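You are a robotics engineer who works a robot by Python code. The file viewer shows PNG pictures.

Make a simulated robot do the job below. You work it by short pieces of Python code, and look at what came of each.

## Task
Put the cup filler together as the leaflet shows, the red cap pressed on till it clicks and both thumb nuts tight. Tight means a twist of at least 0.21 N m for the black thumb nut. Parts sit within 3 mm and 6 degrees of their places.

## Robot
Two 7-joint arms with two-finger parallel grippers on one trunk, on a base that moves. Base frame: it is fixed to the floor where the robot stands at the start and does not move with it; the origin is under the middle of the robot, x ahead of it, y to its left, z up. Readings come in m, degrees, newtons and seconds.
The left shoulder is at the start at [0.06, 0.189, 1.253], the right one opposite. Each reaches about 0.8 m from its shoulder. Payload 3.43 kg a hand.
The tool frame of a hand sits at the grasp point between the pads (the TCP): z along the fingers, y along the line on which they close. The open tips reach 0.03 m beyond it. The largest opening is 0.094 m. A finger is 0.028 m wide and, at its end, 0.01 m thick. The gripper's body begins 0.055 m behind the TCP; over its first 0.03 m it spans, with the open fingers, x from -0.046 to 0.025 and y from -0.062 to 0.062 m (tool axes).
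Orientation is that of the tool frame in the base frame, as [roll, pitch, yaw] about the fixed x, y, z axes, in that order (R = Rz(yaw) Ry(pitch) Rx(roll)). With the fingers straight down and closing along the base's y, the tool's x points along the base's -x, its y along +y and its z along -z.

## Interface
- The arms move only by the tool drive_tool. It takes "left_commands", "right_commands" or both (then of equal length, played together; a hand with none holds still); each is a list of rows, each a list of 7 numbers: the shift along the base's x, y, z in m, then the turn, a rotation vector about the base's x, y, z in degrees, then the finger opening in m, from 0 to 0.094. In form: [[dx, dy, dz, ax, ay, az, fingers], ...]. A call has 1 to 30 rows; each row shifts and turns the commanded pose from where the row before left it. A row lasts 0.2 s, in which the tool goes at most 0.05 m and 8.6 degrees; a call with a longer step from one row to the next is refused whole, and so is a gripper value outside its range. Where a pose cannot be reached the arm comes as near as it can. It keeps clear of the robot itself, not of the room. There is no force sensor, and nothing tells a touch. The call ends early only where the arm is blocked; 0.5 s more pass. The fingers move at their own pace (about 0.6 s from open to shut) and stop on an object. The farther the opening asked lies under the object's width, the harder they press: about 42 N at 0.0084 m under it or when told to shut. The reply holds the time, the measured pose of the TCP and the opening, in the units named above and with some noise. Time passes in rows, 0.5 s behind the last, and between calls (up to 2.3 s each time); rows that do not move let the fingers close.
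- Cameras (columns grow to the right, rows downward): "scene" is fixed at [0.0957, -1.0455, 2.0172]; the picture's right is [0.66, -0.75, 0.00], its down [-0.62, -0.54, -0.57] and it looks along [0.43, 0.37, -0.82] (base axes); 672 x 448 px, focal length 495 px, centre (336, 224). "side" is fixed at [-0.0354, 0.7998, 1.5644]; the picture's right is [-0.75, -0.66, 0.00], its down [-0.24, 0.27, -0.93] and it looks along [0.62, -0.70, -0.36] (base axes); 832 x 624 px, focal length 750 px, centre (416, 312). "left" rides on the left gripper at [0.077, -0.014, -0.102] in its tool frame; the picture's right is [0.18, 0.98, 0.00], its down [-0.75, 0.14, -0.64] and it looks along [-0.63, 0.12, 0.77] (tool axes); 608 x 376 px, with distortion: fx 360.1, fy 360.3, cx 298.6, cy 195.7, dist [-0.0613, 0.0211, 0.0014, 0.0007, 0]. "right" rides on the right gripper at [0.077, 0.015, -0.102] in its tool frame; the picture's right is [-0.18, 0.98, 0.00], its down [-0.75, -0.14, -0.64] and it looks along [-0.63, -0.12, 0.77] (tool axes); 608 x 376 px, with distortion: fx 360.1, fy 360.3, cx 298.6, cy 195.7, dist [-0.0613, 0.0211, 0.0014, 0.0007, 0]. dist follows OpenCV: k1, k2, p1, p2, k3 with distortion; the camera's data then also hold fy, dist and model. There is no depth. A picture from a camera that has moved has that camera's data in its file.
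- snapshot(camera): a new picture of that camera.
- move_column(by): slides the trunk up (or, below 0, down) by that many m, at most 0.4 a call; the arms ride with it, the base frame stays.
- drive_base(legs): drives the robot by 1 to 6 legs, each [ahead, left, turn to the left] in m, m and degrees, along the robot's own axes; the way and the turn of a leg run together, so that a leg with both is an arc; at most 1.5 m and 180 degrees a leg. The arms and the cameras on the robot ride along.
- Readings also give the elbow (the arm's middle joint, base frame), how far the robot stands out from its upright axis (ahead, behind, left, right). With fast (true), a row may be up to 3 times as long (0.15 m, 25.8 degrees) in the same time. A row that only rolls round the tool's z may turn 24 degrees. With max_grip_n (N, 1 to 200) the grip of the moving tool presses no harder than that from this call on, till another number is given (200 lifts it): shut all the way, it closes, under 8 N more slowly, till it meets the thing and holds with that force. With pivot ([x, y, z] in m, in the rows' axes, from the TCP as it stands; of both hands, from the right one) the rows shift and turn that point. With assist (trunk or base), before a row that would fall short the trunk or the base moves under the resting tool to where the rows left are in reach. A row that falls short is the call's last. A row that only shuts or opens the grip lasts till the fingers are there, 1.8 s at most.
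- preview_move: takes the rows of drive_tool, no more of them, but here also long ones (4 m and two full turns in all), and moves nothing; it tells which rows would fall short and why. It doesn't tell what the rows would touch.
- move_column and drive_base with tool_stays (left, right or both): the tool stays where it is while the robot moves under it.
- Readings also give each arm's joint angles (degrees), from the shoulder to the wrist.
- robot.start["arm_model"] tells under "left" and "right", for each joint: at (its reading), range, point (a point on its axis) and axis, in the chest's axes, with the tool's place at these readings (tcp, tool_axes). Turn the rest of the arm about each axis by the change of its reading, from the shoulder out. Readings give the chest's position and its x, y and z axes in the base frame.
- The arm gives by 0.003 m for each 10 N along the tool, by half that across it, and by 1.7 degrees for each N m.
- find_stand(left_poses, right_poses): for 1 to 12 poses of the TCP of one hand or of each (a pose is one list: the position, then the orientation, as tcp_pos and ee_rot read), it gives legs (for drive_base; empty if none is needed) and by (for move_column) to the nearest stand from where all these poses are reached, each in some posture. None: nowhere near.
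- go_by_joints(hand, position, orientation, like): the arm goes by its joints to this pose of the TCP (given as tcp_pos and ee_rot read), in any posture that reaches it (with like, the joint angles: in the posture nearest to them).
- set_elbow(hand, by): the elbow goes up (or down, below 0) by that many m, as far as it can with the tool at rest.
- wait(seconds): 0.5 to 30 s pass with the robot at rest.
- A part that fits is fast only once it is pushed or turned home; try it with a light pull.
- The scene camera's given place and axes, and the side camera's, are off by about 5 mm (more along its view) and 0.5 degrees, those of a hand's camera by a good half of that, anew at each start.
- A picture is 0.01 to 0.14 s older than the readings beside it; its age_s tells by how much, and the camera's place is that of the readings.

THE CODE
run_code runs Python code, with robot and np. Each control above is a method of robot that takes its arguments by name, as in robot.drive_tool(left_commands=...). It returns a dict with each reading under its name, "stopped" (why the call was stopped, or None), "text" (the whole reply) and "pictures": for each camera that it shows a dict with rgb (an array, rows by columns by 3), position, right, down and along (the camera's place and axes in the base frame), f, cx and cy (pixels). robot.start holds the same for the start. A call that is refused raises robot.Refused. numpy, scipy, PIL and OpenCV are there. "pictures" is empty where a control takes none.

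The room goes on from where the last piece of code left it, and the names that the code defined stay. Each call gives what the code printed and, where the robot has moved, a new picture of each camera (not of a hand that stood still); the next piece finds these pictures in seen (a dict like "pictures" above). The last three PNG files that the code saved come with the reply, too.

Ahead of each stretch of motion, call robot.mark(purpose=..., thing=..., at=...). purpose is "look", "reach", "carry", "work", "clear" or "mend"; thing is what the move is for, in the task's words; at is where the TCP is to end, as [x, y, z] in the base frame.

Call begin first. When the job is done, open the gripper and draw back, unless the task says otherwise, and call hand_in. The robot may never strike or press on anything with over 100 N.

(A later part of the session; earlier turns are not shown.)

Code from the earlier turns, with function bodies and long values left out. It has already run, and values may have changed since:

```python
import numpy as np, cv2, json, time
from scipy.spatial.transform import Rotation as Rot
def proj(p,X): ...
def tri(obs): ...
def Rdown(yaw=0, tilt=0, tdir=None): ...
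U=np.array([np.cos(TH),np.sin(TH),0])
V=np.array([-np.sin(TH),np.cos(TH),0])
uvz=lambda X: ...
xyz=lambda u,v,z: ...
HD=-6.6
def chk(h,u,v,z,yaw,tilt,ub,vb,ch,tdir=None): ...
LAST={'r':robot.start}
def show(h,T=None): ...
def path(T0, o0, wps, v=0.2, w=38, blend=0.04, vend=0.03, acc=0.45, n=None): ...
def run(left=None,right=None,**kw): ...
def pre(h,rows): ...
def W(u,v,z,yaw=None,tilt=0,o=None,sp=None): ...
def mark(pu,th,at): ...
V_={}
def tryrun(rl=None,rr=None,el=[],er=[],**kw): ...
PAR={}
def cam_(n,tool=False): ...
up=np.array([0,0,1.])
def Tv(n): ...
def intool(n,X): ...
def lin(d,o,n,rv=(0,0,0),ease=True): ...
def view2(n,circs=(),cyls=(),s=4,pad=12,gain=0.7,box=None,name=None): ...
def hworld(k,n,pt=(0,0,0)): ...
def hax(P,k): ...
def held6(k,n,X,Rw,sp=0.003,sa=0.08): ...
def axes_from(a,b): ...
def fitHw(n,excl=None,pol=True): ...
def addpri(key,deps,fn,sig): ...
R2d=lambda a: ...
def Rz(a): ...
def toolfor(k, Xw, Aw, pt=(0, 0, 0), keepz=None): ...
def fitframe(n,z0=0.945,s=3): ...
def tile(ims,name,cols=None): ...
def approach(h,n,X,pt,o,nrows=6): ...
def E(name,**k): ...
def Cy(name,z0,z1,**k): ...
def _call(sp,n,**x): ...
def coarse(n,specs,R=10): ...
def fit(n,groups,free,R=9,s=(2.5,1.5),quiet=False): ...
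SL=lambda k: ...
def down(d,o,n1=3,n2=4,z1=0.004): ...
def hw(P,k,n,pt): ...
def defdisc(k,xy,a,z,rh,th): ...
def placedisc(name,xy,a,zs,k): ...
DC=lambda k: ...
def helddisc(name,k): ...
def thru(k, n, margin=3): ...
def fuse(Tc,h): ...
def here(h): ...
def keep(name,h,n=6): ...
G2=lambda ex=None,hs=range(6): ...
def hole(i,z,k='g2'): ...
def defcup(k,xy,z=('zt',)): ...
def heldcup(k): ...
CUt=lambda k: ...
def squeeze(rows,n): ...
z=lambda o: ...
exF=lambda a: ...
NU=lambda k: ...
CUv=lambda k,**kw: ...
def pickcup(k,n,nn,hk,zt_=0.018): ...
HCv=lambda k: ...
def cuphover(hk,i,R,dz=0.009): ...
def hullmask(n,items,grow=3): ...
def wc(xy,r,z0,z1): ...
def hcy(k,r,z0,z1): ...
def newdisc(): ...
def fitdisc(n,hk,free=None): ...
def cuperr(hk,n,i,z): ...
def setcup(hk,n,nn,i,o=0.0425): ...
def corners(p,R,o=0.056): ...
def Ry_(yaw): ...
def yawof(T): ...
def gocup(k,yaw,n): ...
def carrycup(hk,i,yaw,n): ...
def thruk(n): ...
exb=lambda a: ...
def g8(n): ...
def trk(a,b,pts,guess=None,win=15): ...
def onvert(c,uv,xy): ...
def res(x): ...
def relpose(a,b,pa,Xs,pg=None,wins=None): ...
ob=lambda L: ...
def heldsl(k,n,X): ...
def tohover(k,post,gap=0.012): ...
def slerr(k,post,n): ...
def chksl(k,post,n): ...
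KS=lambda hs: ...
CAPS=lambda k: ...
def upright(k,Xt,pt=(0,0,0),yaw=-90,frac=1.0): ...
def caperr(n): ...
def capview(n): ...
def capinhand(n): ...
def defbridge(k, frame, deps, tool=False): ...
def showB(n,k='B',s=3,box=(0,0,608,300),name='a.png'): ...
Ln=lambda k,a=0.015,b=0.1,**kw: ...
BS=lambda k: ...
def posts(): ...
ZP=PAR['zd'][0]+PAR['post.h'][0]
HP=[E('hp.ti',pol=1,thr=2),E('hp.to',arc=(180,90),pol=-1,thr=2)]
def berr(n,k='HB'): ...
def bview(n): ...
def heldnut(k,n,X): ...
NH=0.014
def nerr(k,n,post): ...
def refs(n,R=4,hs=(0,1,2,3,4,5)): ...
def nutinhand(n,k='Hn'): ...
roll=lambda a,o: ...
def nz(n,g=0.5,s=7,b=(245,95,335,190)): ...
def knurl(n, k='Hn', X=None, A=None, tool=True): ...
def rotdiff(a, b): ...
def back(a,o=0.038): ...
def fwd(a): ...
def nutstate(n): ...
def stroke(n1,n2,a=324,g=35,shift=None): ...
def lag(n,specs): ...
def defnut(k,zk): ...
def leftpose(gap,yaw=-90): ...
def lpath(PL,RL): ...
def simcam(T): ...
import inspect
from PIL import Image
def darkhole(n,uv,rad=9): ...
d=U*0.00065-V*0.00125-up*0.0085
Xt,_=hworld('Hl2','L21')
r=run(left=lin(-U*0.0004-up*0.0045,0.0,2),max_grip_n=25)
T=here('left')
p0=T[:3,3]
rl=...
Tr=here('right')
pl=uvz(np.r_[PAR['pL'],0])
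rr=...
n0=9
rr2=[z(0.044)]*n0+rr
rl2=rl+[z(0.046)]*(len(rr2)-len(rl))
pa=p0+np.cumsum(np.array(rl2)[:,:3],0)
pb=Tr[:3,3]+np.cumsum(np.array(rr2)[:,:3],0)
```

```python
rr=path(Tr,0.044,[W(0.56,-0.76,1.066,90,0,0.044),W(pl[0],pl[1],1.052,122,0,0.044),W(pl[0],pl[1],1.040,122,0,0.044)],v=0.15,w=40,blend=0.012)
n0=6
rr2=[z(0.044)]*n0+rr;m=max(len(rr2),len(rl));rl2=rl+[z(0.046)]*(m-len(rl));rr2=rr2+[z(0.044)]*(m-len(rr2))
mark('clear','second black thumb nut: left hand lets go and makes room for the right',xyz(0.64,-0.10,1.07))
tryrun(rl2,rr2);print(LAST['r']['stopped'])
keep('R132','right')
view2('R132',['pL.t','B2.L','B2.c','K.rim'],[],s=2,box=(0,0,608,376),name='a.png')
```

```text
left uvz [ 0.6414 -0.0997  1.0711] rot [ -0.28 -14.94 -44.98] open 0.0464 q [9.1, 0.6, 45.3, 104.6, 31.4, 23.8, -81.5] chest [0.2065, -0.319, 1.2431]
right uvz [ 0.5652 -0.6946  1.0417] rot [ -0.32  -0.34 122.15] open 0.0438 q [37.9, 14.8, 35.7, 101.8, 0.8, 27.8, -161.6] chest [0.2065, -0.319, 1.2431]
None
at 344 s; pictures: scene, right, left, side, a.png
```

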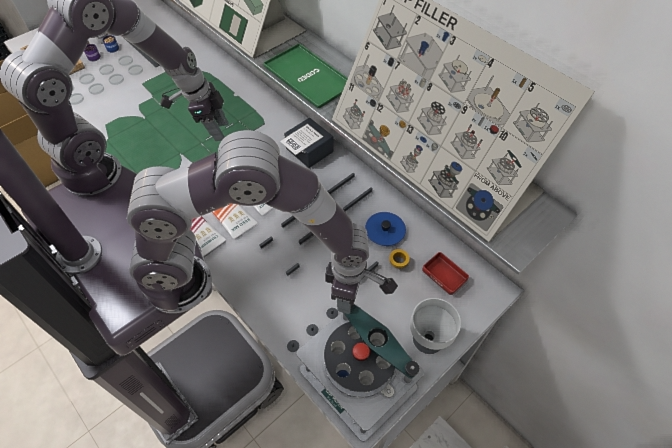

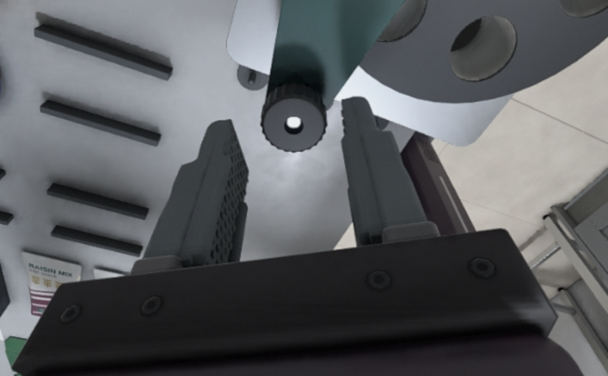

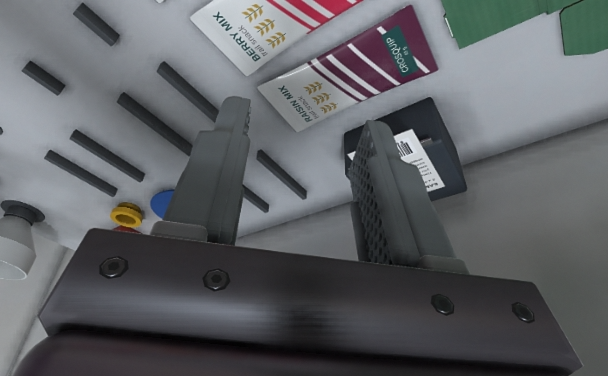

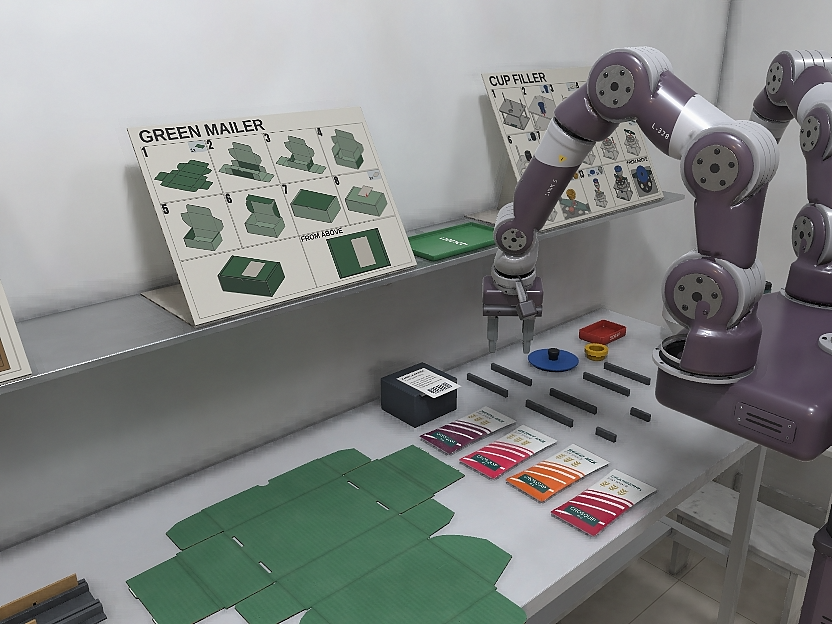

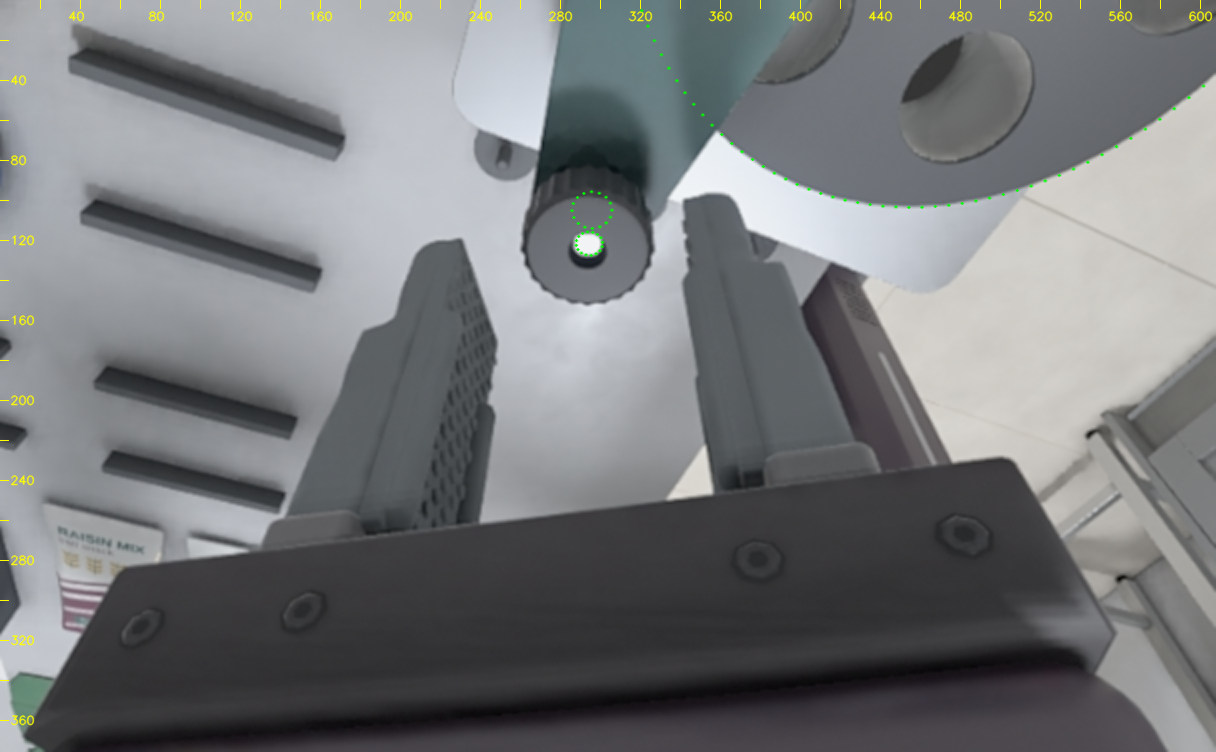

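```python
fit('R132',[[E('K.rim',arc=(180,60),pol=1),E('pL.t',arc=(180,60),thr=3)]],['vd.R132'],R=2,s=(1.5,1.2))
Xp=np.r_[PAR['pL'],ZP];print('post tip in tool',np.round(intool('R132',Xp)*1e3,2),PAR['Hn'])
T=Tv('R132');R0=Rdown(122+HD,0);rv=np.degrees(Rot.from_matrix(R0@T[:3,:3].T).as_rotvec());print(rv)
Xg=np.r_[PAR['pL'],1.0205]
d=Xg-T[:3,3];print(d*1e3)
mark('reach','second black thumb nut',Xg)
rows=lin(d*[0.85,0.85,1],0.040,4,rv=rv*[0.6,0.6,0])+[z(0.0)]
r=run(right=rows,max_grip_n=25);show('right');print(r['stopped'])
keep('R133','right');nutstate('R133')
tile([nz('R133')]) if False else Image.fromarray(nz('R133')).save('a.png')
```

```text
R132 [[-0.5, 0.0]] {'K.rim': (14, 0.18), 'pL.t': (7, 0.23)}
post tip in tool [ 0.47  0.82 42.52] [-0.0006 -0.0001  0.0186 -0.0001 -0.    ]
[-0.4441  0.1043 -0.103 ]
[ -0.4624  -0.4537 -21.2585]
right uvz [ 0.5655 -0.6957  1.0191] rot [  0.31  -0.04 122.02] open 0.0284 q [37.6, 17.9, 37.2, 100.4, -0.5, 24.6, -160.1] chest [0.2061, -0.3188, 1.2431]
None
R133 nut top [-0.71 -0.06 16.58] tip over top [-3.41] phase [2.5  5.42]
at 346 s; pictures: scene, right, side, a.png
```

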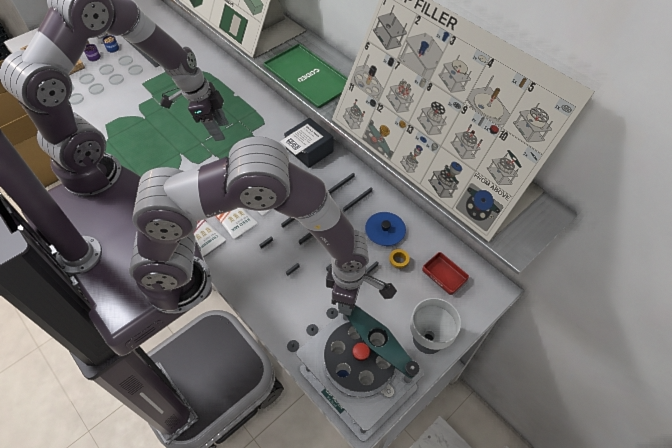

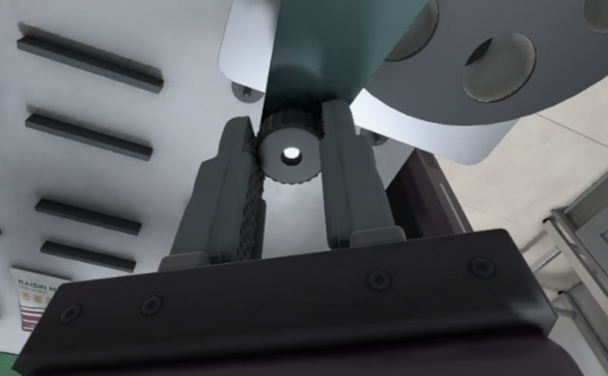

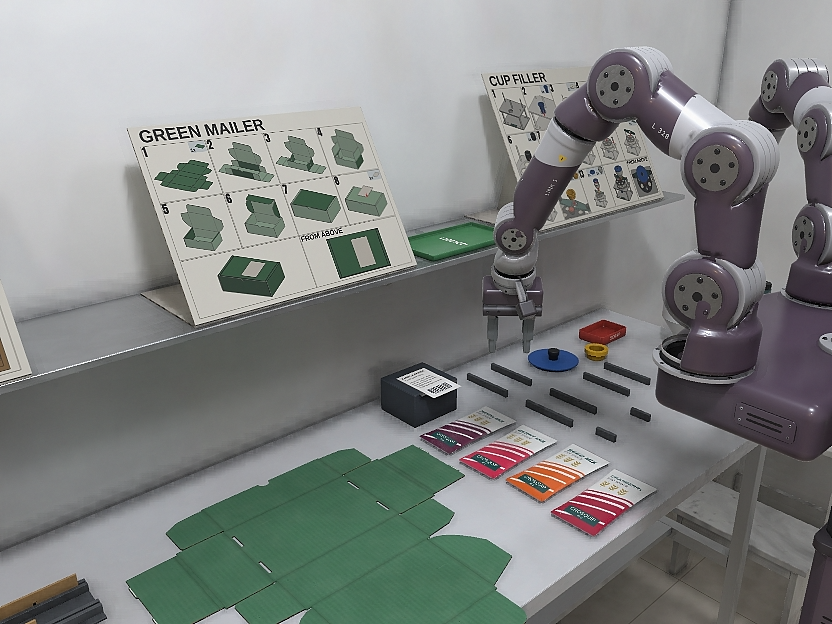

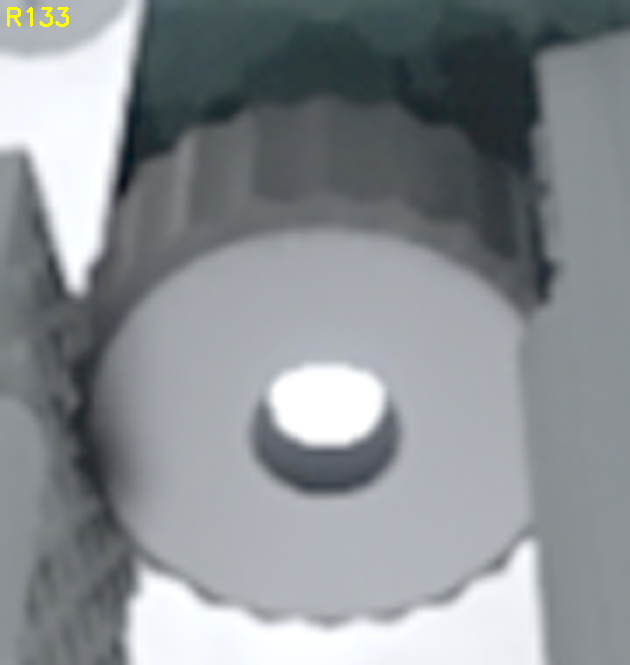

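```python
mark('work','second black thumb nut: screw it down clockwise',np.r_[PAR['pL'],1.0166])
dd=-U*0.0004-up*0.0027
rows=[[*map(float,dd),0,0,0,0.0]]+fwd(322)
print(pre('right',rows))
r=run(right=rows,max_grip_n=30);show('right');print(r['stopped'])
keep('R134','right');nutstate('R134');Image.fromarray(nz('R134')).save('a.png')
```

```text
every row is in reach
right uvz [ 0.5644 -0.6947  1.0176] rot [ -0.11   0.21 159.69] open 0.0284 q [38.0, 17.9, 37.2, 100.9, 0.6, 23.8, 160.8] chest [0.207, -0.3186, 1.2431]
None
R134 nut top [-0.33 -0.13 16.25] tip over top [-2.09] phase [3.31 3.36]
at 349 s; pictures: scene, right, side, a.png
```

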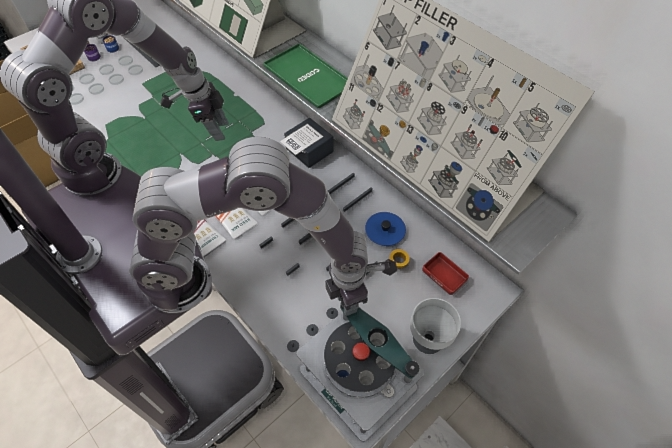

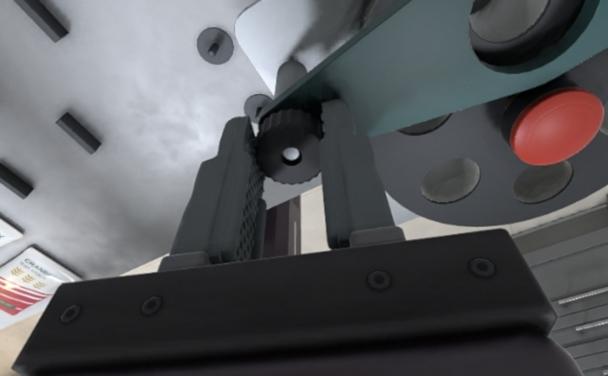

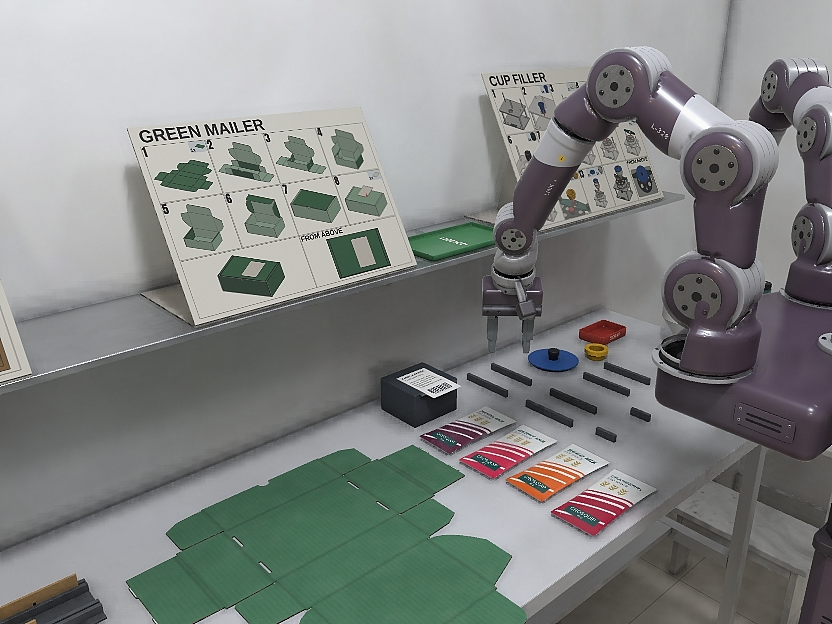

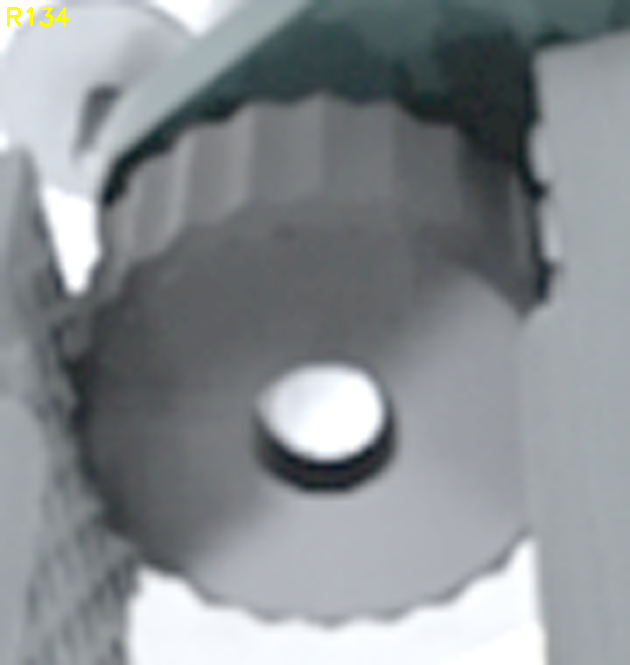

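```python
def stroke2(n1,n2,a=322,g=35,shift=None,b=322):
    rows=[z(0.038)]+back(b)+([[*map(float,shift),0,0,0,0.038]] if shift is not None else [])+[z(0.0)]
    r=run(right=rows,max_grip_n=g);show('right');print(r['stopped'])
    keep(n1,'right');nutstate(n1)
    r=run(right=fwd(a),max_grip_n=g);show('right');print(r['stopped'])
    keep(n2,'right');nutstate(n2)
stroke2('R135','R136');stroke2('R137','R138')
Image.fromarray(np.hstack([nz(n,s=5) for n in('R135','R136','R137','R138')])).save('a.png')
```

```text
right uvz [ 0.5661 -0.695   1.016 ] rot [  0.22  -0.03 122.36] open 0.0284 q [37.7, 18.6, 36.6, 101.0, -0.5, 23.8, -160.4] chest [0.2066, -0.3189, 1.2431]
None
R135 nut top [-0.42 -0.05 14.4 ] tip over top [-2.27] phase [-5.64  5.69]
right uvz [ 0.5647 -0.6951  1.0144] rot [  0.07   0.09 159.93] open 0.0283 q [37.9, 18.5, 36.7, 101.5, 0.1, 23.1, 161.2] chest [0.2066, -0.3183, 1.2436]
None
R136 nut top [-0.58 -0.09 14.78] tip over top [-1.26] phase [-5.89  3.86]
right uvz [ 0.5649 -0.6947  1.0167] rot [  0.06  -0.23 122.19] open 0.0287 q [37.9, 19.0, 35.8, 101.6, 0.1, 23.7, -161.1] chest [0.2078, -0.3178, 1.2425]
None
R137 nut top [-0.17 -0.15 16.58] tip over top [-1.13] phase [0.62 5.21]
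right uvz [ 0.5639 -0.6944  1.0147] rot [  0.04  -0.01 160.2 ] open 0.0286 q [37.8, 18.8, 36.0, 101.8, -0.2, 23.1, 161.4] chest [0.2067, -0.3199, 1.2434]
None
R138 nut top [-0.29 -0.2  16.95] tip over top [0.1] phase [0.76 3.3 ]
at 364 s; pictures: scene, side, a.png
```

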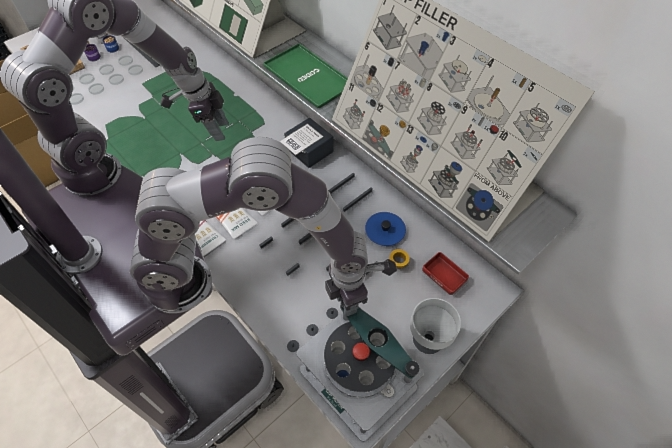

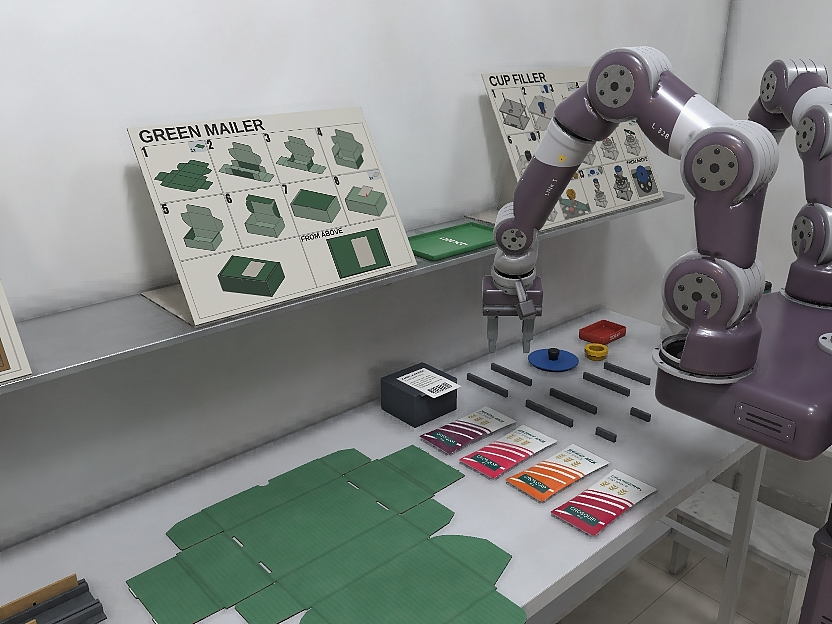

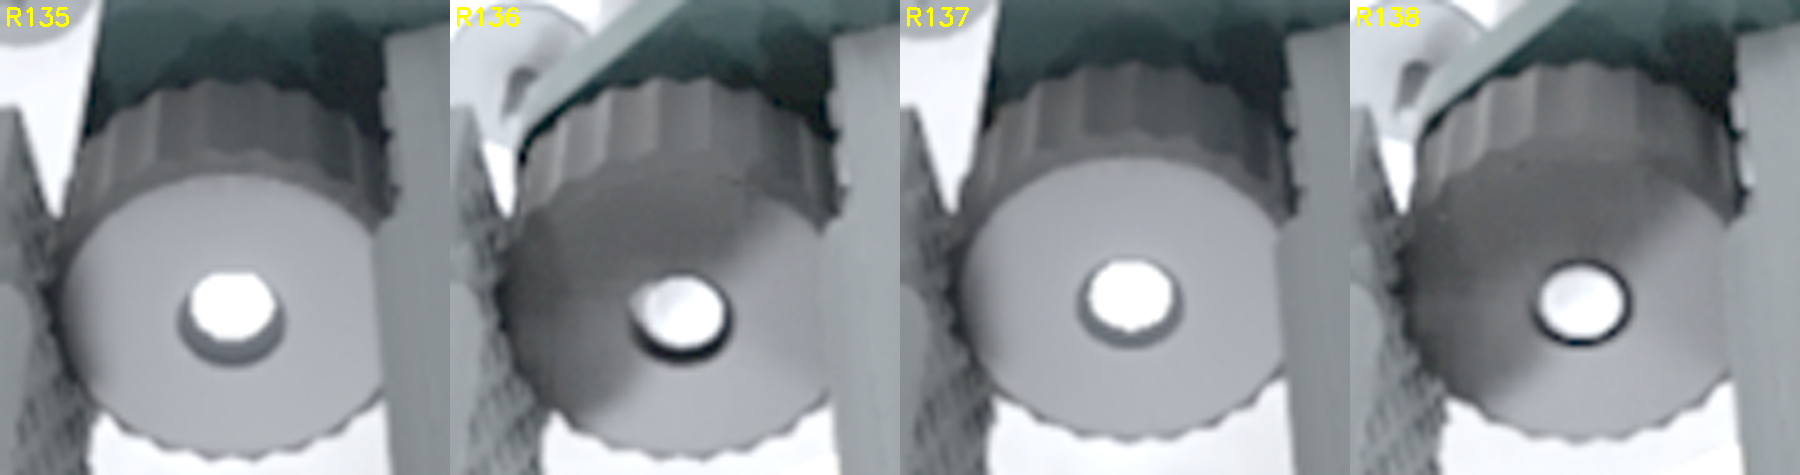

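```python
stroke2('R139','R140')
Image.fromarray(np.hstack([nz(n,s=5) for n in('R139','R140')])).save('a.png')
print(LAST['r']['right_ee_rot'] if 'right_ee_rot' in LAST['r'] else list(LAST['r'].keys()))
```

```text
right uvz [ 0.5649 -0.6955  1.0163] rot [  0.14   0.2  122.18] open 0.0288 q [37.6, 18.9, 35.7, 101.9, -0.6, 23.2, -160.2] chest [0.2064, -0.3197, 1.2434]
None
R139 nut top [-0.47 -0.07 17.33] tip over top [0.02] phase [-6.41  5.27]
right uvz [ 0.565  -0.6946  1.0152] rot [  0.09   0.1  159.98] open 0.0288 q [37.9, 19.0, 35.9, 101.8, 0.1, 23.1, 161.1] chest [0.2058, -0.3183, 1.2425]
None
R140 nut top [-0.03  0.02 16.42] tip over top [0.59] phase [-6.36  2.83]
[180.0, -0.1, -26.6]
at 372 s; pictures: scene, side, a.png
```

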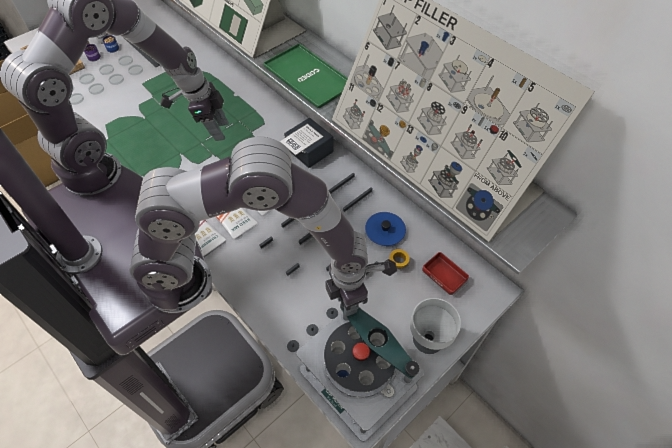

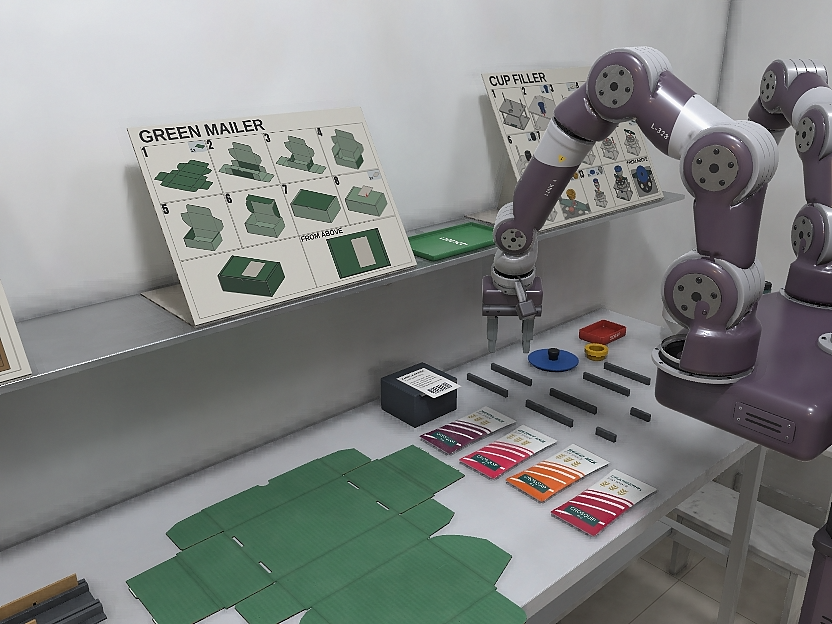

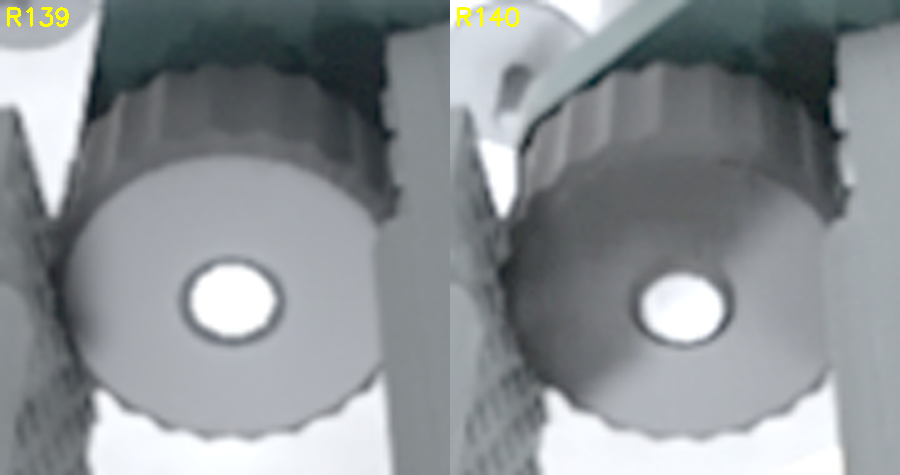

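```python
stroke2('R141','R142',a=205)
Image.fromarray(np.hstack([nz(n,s=5) for n in('R141','R142')])).save('a.png')
print(LAST['r']['right_ee_rot'])
```

```text
right uvz [ 0.5644 -0.6947  1.016 ] rot [  0.15   0.34 122.02] open 0.0284 q [37.6, 19.1, 35.4, 102.3, -0.6, 22.8, -160.0] chest [0.2054, -0.3188, 1.2425]
None
R141 nut top [ 0.06  0.07 16.92] tip over top [0.64] phase [1.83 5.21]
right uvz [ 0.5647 -0.6949  1.0162] rot [  0.01   0.3  -82.89] open 0.029 q [38.0, 19.2, 35.5, 101.8, 0.6, 23.6, 43.4] chest [0.2056, -0.3186, 1.2425]
None
R142 nut top [ 0.53  0.17 16.33] tip over top [0.74] phase [7.09 0.02]
[-180.0, -0.3, 90.6]
at 379 s; pictures: scene, right, side, a.png
```

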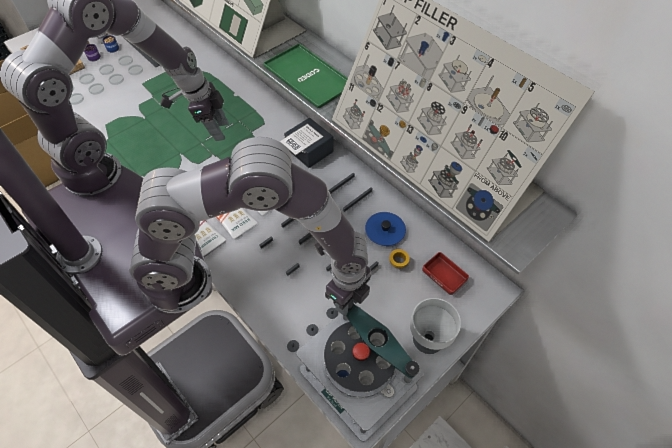

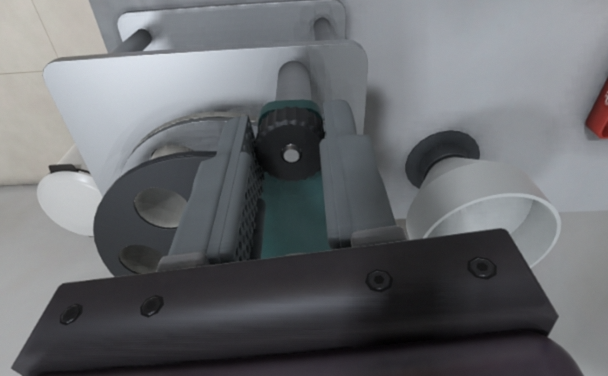

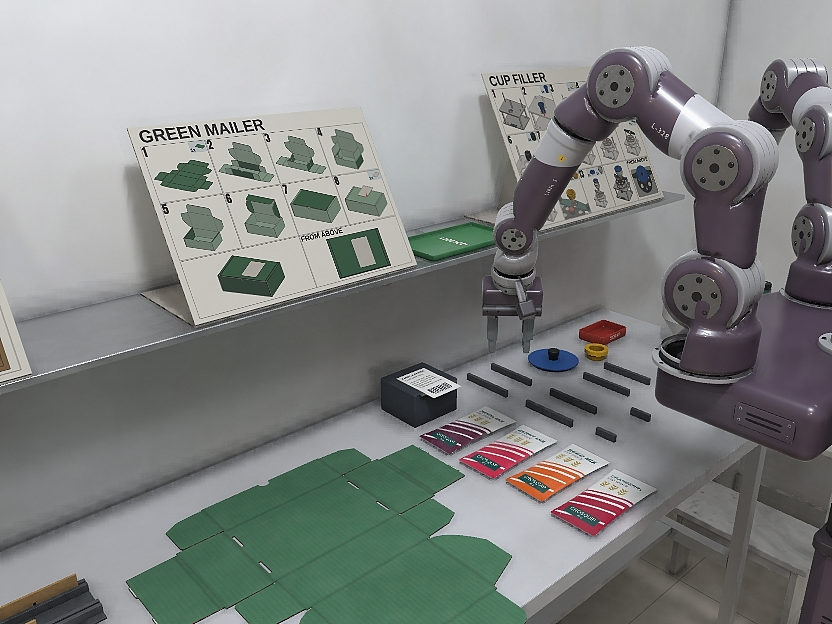

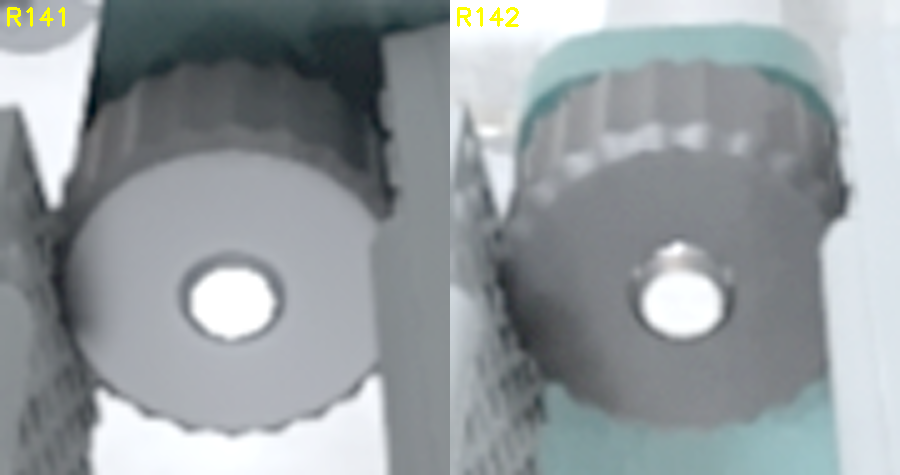

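```python
r=run(right=[roll(-15,0.0),roll(-15,0.0),roll(-15,0.0)],max_grip_n=42);show('right');print(r['stopped'],r['right_ee_rot'])
keep('R143','right');nutstate('R143')
print([robot.snapshot(camera='right').get('right_ee_rot') for i in range(3)])
Image.fromarray(np.hstack([nz(n,s=5) for n in('R141','R142','R143')])).save('a.png')
```

```text
right uvz [ 0.5642 -0.6954  1.0163] rot [  -0.31    0.11 -127.33] open 0.028 q [37.9, 19.4, 35.4, 101.7, 0.3, 23.7, 88.2] chest [0.2054, -0.3181, 1.2425]
None [-179.8, -0.1, 46.2]
R143 nut top [ 0.41  0.09 16.76] tip over top [0.7] phase [-3.72  0.9 ]
[None, None, None]
at 380 s; pictures: scene, right, side, a.png
```

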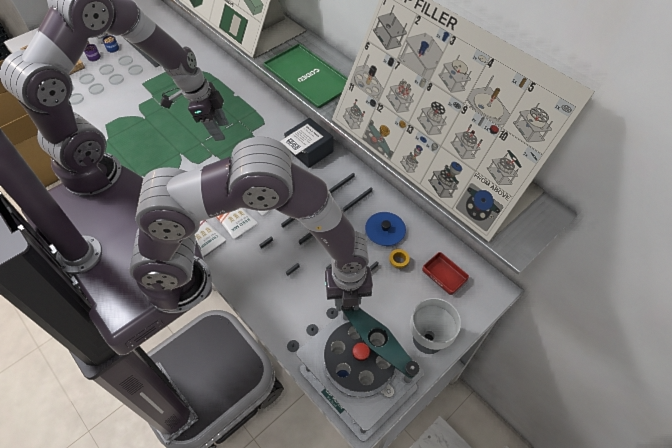

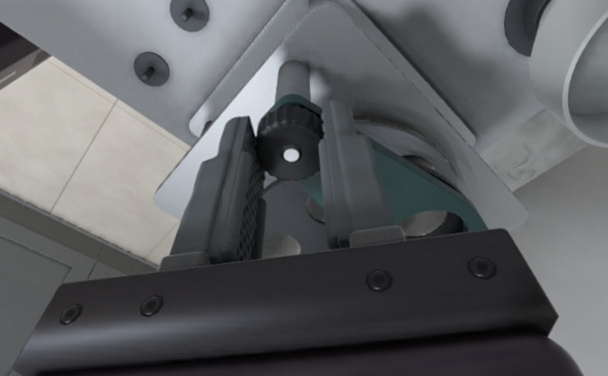

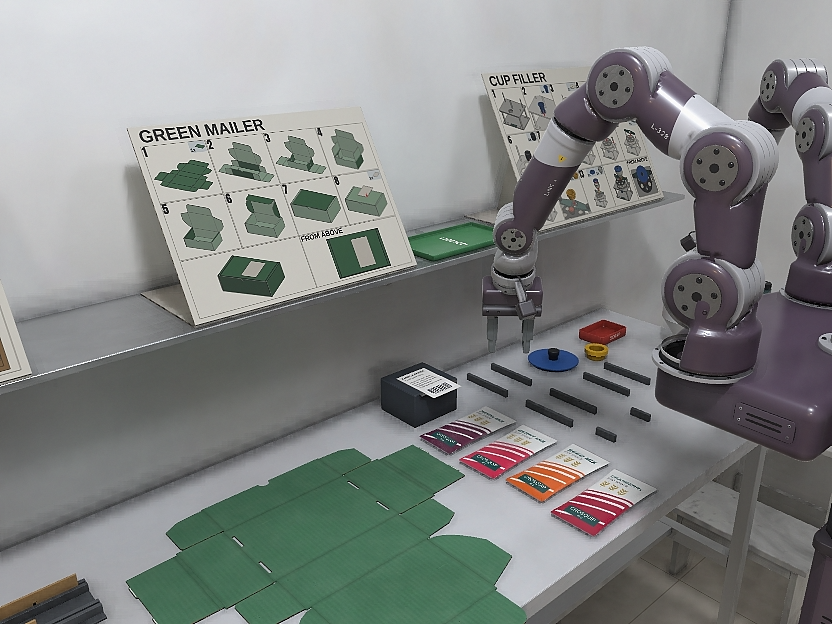

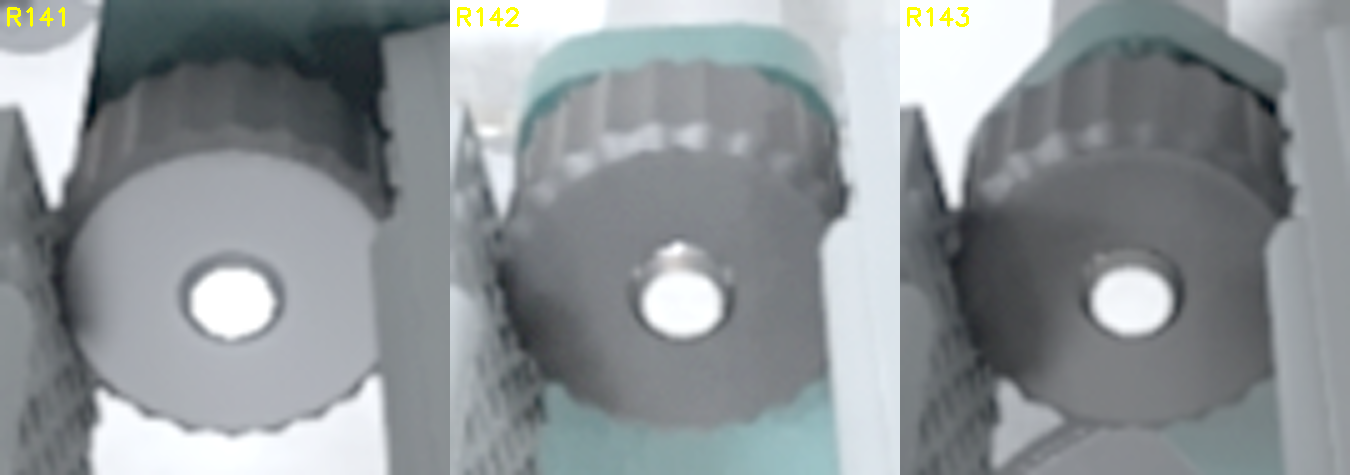

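```python
names=['R120','R122','R124','R125','R126','R127','R128']
for n in names:
    try:
        nutstate(n);T=Tv(n);print('   nut top z',round(T[2,3]-PAR['Hq'][2],4),'yaw',round(yawof(T),2))
    except Exception as ex: print(n,ex)
for n in ['R133','R134','R136','R138','R140','R141','R142','R143']:
    nutstate(n);T=Tv(n);print('   nut top z',round(T[2,3]-PAR['Hq'][2],4),'yaw',round(yawof(T),2))
Image.fromarray(np.vstack([np.hstack([nz(n,s=5) for n in('R124','R125','R126','R127')]),np.hstack([nz(n,s=5) for n in('R140','R141','R142','R143')])])).save('a.png')
```

```text
R120 nut top [-0.66 -0.01 14.71] tip over top [-1.23] phase [7.1  1.53]
   nut top z 1.0004 yaw 142.15
R122 nut top [-0.48 -0.13 17.19] tip over top [0.01] phase [-1.33  1.24]
   nut top z 0.9987 yaw 142.47
R124 nut top [-0.18  0.11 16.87] tip over top [0.57] phase [4.43 0.83]
   nut top z 0.9994 yaw 142.48
R125 nut top [-0.17  0.1  16.91] tip over top [0.54] phase [-5.35  1.68]
   nut top z 0.9989 yaw 106.17
R126 nut top [ 0.71 -0.04 17.65] tip over top [0.85] phase [1.87 2.58]
   nut top z 0.9978 yaw -95.97
R127 nut top [ 0.33  0.23 16.02] tip over top [0.57] phase [2.95 1.74]
   nut top z 0.9996 yaw -115.61
R128 nut top [ 0.63  0.49 17.01] tip over top [0.77] phase [3.62 2.17]
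   nut top z 0.9994 yaw -116.29
R133 nut top [-0.71 -0.06 16.58] tip over top [-3.41] phase [2.5  5.42]
   nut top z 1.0025 yaw 122.02
R134 nut top [-0.33 -0.13 16.25] tip over top [-2.09] phase [3.31 3.36]
   nut top z 1.0014 yaw 159.69
R136 nut top [-0.58 -0.09 14.78] tip over top [-1.26] phase [-5.89  3.86]
   nut top z 0.9996 yaw 159.93
R138 nut top [-0.29 -0.2  16.95] tip over top [0.1] phase [0.76 3.3 ]
   nut top z 0.9978 yaw 160.2
R140 nut top [-0.03  0.02 16.42] tip over top [0.59] phase [-6.36  2.83]
   nut top z 0.9987 yaw 159.98
R141 nut top [ 0.06  0.07 16.92] tip over top [0.64] phase [1.83 5.21]
   nut top z 0.9991 yaw 122.02
R142 nut top [ 0.53  0.17 16.33] tip over top [0.74] phase [7.09 0.02]
   nut top z 0.9999 yaw -82.89
R143 nut top [ 0.41  0.09 16.76] tip over top [0.7] phase [-3.72  0.9 ]
   nut top z 0.9995 yaw -127.33
at 380 s; pictures: a.png
```

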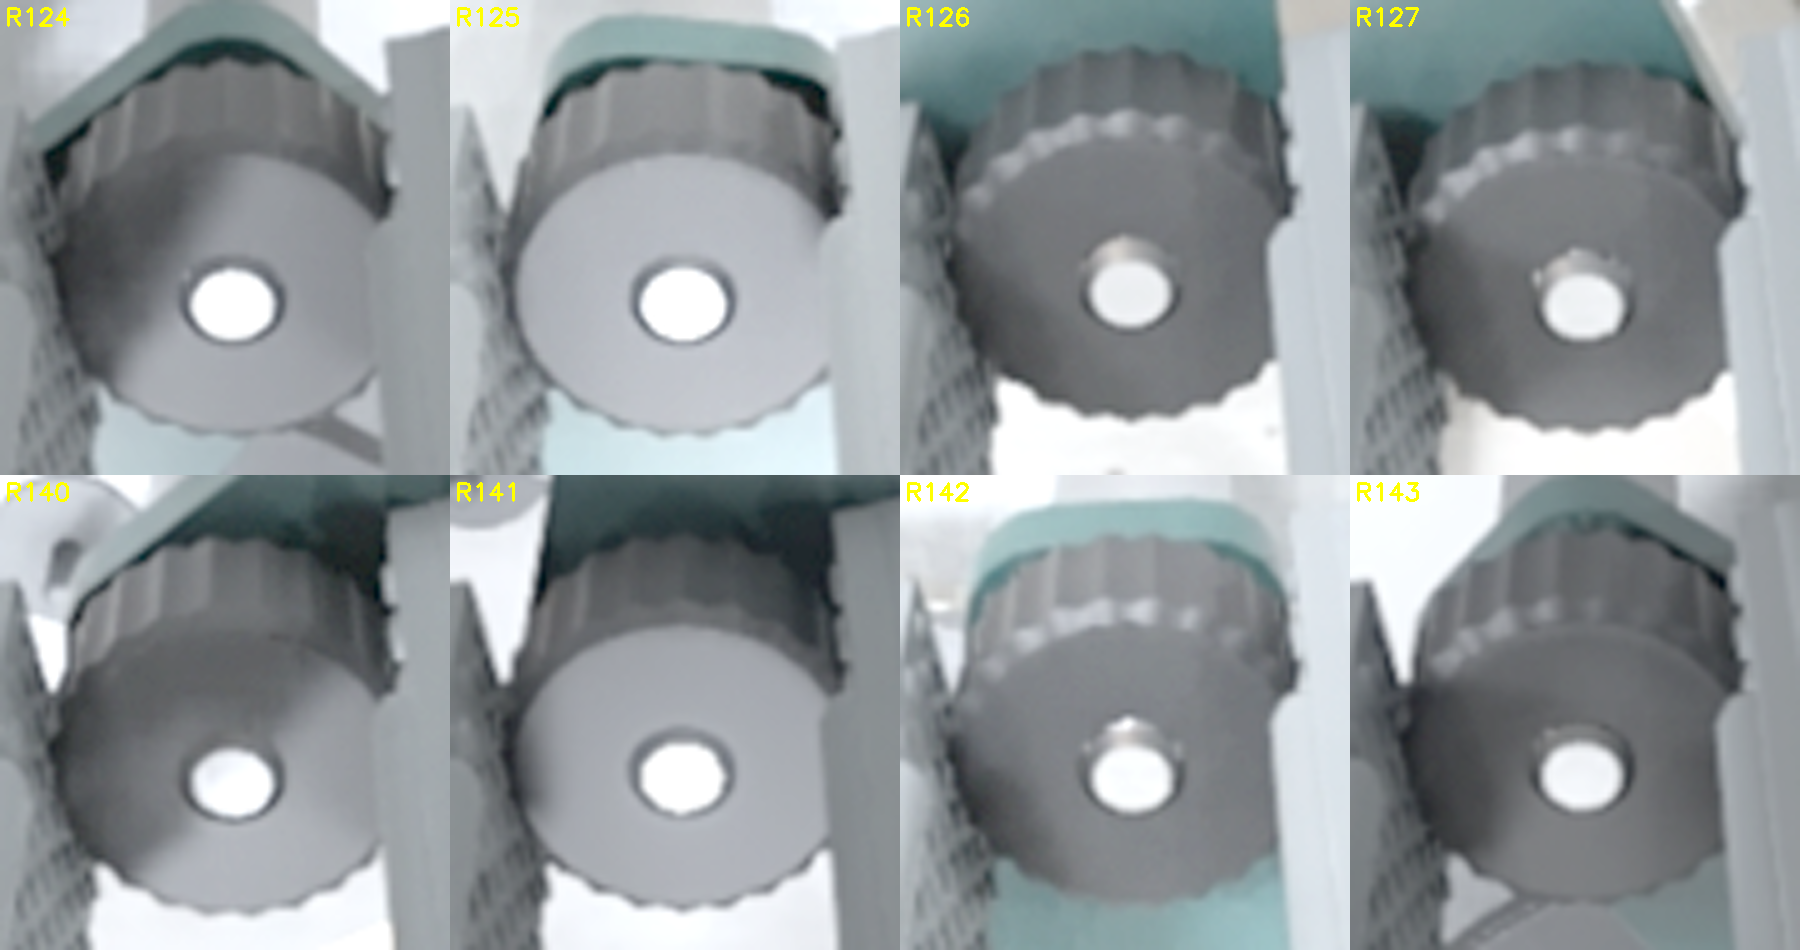

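```python
def unwrap(n):
    import io,contextlib
    with contextlib.redirect_stdout(io.StringIO()): nutstate(n)
    X=PAR['Hq'][:3].copy();A=hax(PAR,'Hq');c=cam_(n,True)
    g=cv2.cvtColor(np.clip(V_[n]['rgb'],0,255).astype(np.float32),cv2.COLOR_RGB2GRAY)
    o=np.array(c['position']);dv=A.T@(X-o);a0=np.arctan2(dv[1],dv[0])
    ang=np.linspace(-60,60,721);out=[]
    # far edge (radial strip at the knurl top) and near side (height strip)
    th=a0+np.radians(ang);rows=[]
    for r in np.linspace(0.012,0.0175,56):
        P=X+(A@np.stack([r*np.cos(th),r*np.sin(th),-0.0012+0*th])).T;q=proj(c,P).astype(np.float32);rows.append(cv2.remap(g,q[None,:,0],q[None,:,1],cv2.INTER_CUBIC)[0])
    far=np.array(rows);th=a0+np.pi+np.radians(ang);rows=[]
    for h in np.linspace(0.001,-0.019,100):
        P=X+(A@np.stack([0.0148*np.cos(th),0.0148*np.sin(th),h+0*th])).T;q=proj(c,P).astype(np.float32);rows.append(cv2.remap(g,q[None,:,0],q[None,:,1],cv2.INTER_CUBIC)[0])
    near=np.array(rows)
    def nrm(a): lo,hi=np.percentile(a,[2,92]);return np.clip((a-lo)/(hi-lo),0,1)**0.7*255
    im=np.vstack([nrm(far),nrm(near)]).astype(np.uint8);im=cv2.cvtColor(im,cv2.COLOR_GRAY2RGB)
    for k in range(0,721,90): im[50:62,k]=(255,255,0)
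    cv2.putText(im,n,(3,20),0,0.6,(255,0,0),2);return im
L=[unwrap(n) for n in('R137','R138','R139','R140','R141','R142','R143')];Rr=[unwrap(n) for n in('R121','R122','R123','R124','R125','R126','R127')]
Image.fromarray(np.hstack([np.vstack(L),np.zeros((156*7,20,3),np.uint8),np.vstack(Rr)])).save('a.png')
```

```text
at 380 s; pictures: a.png
```

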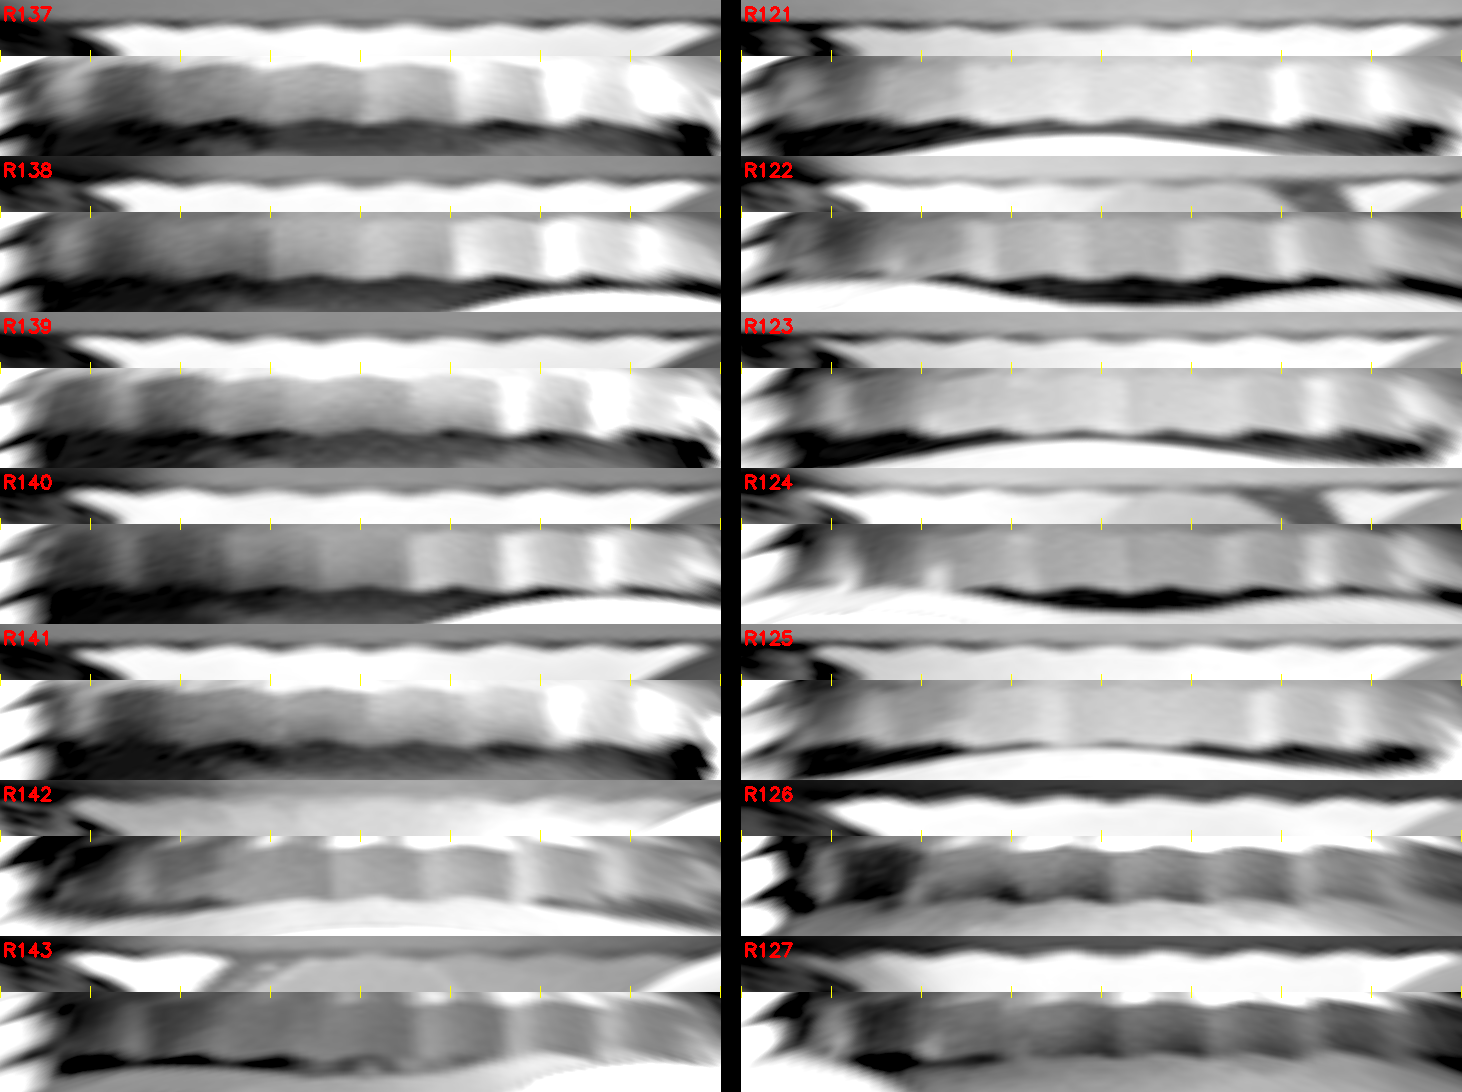

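```python
r=run(right=[roll(-4,0.0),roll(-2.5,0.0),roll(-1.5,0.0)],max_grip_n=42);show('right');print(r['stopped'],r['right_ee_rot'])
keep('R144','right');print(yawof(Tv('R144')),'no-load yaw would be about -136.05')
Image.fromarray(np.vstack([unwrap(n) for n in('R142','R143','R144')])).save('a.png')
```

```text
right uvz [ 0.564  -0.6956  1.0166] rot [   0.01    0.2  -134.74] open 0.0284 q [38.0, 19.2, 35.5, 101.9, 0.6, 23.4, 95.2] chest [0.2055, -0.3185, 1.2425]
None [-179.9, -0.2, 38.7]
-134.7360128753854 no-load yaw would be about -136.05
at 381 s; pictures: scene, right, side, a.png
```

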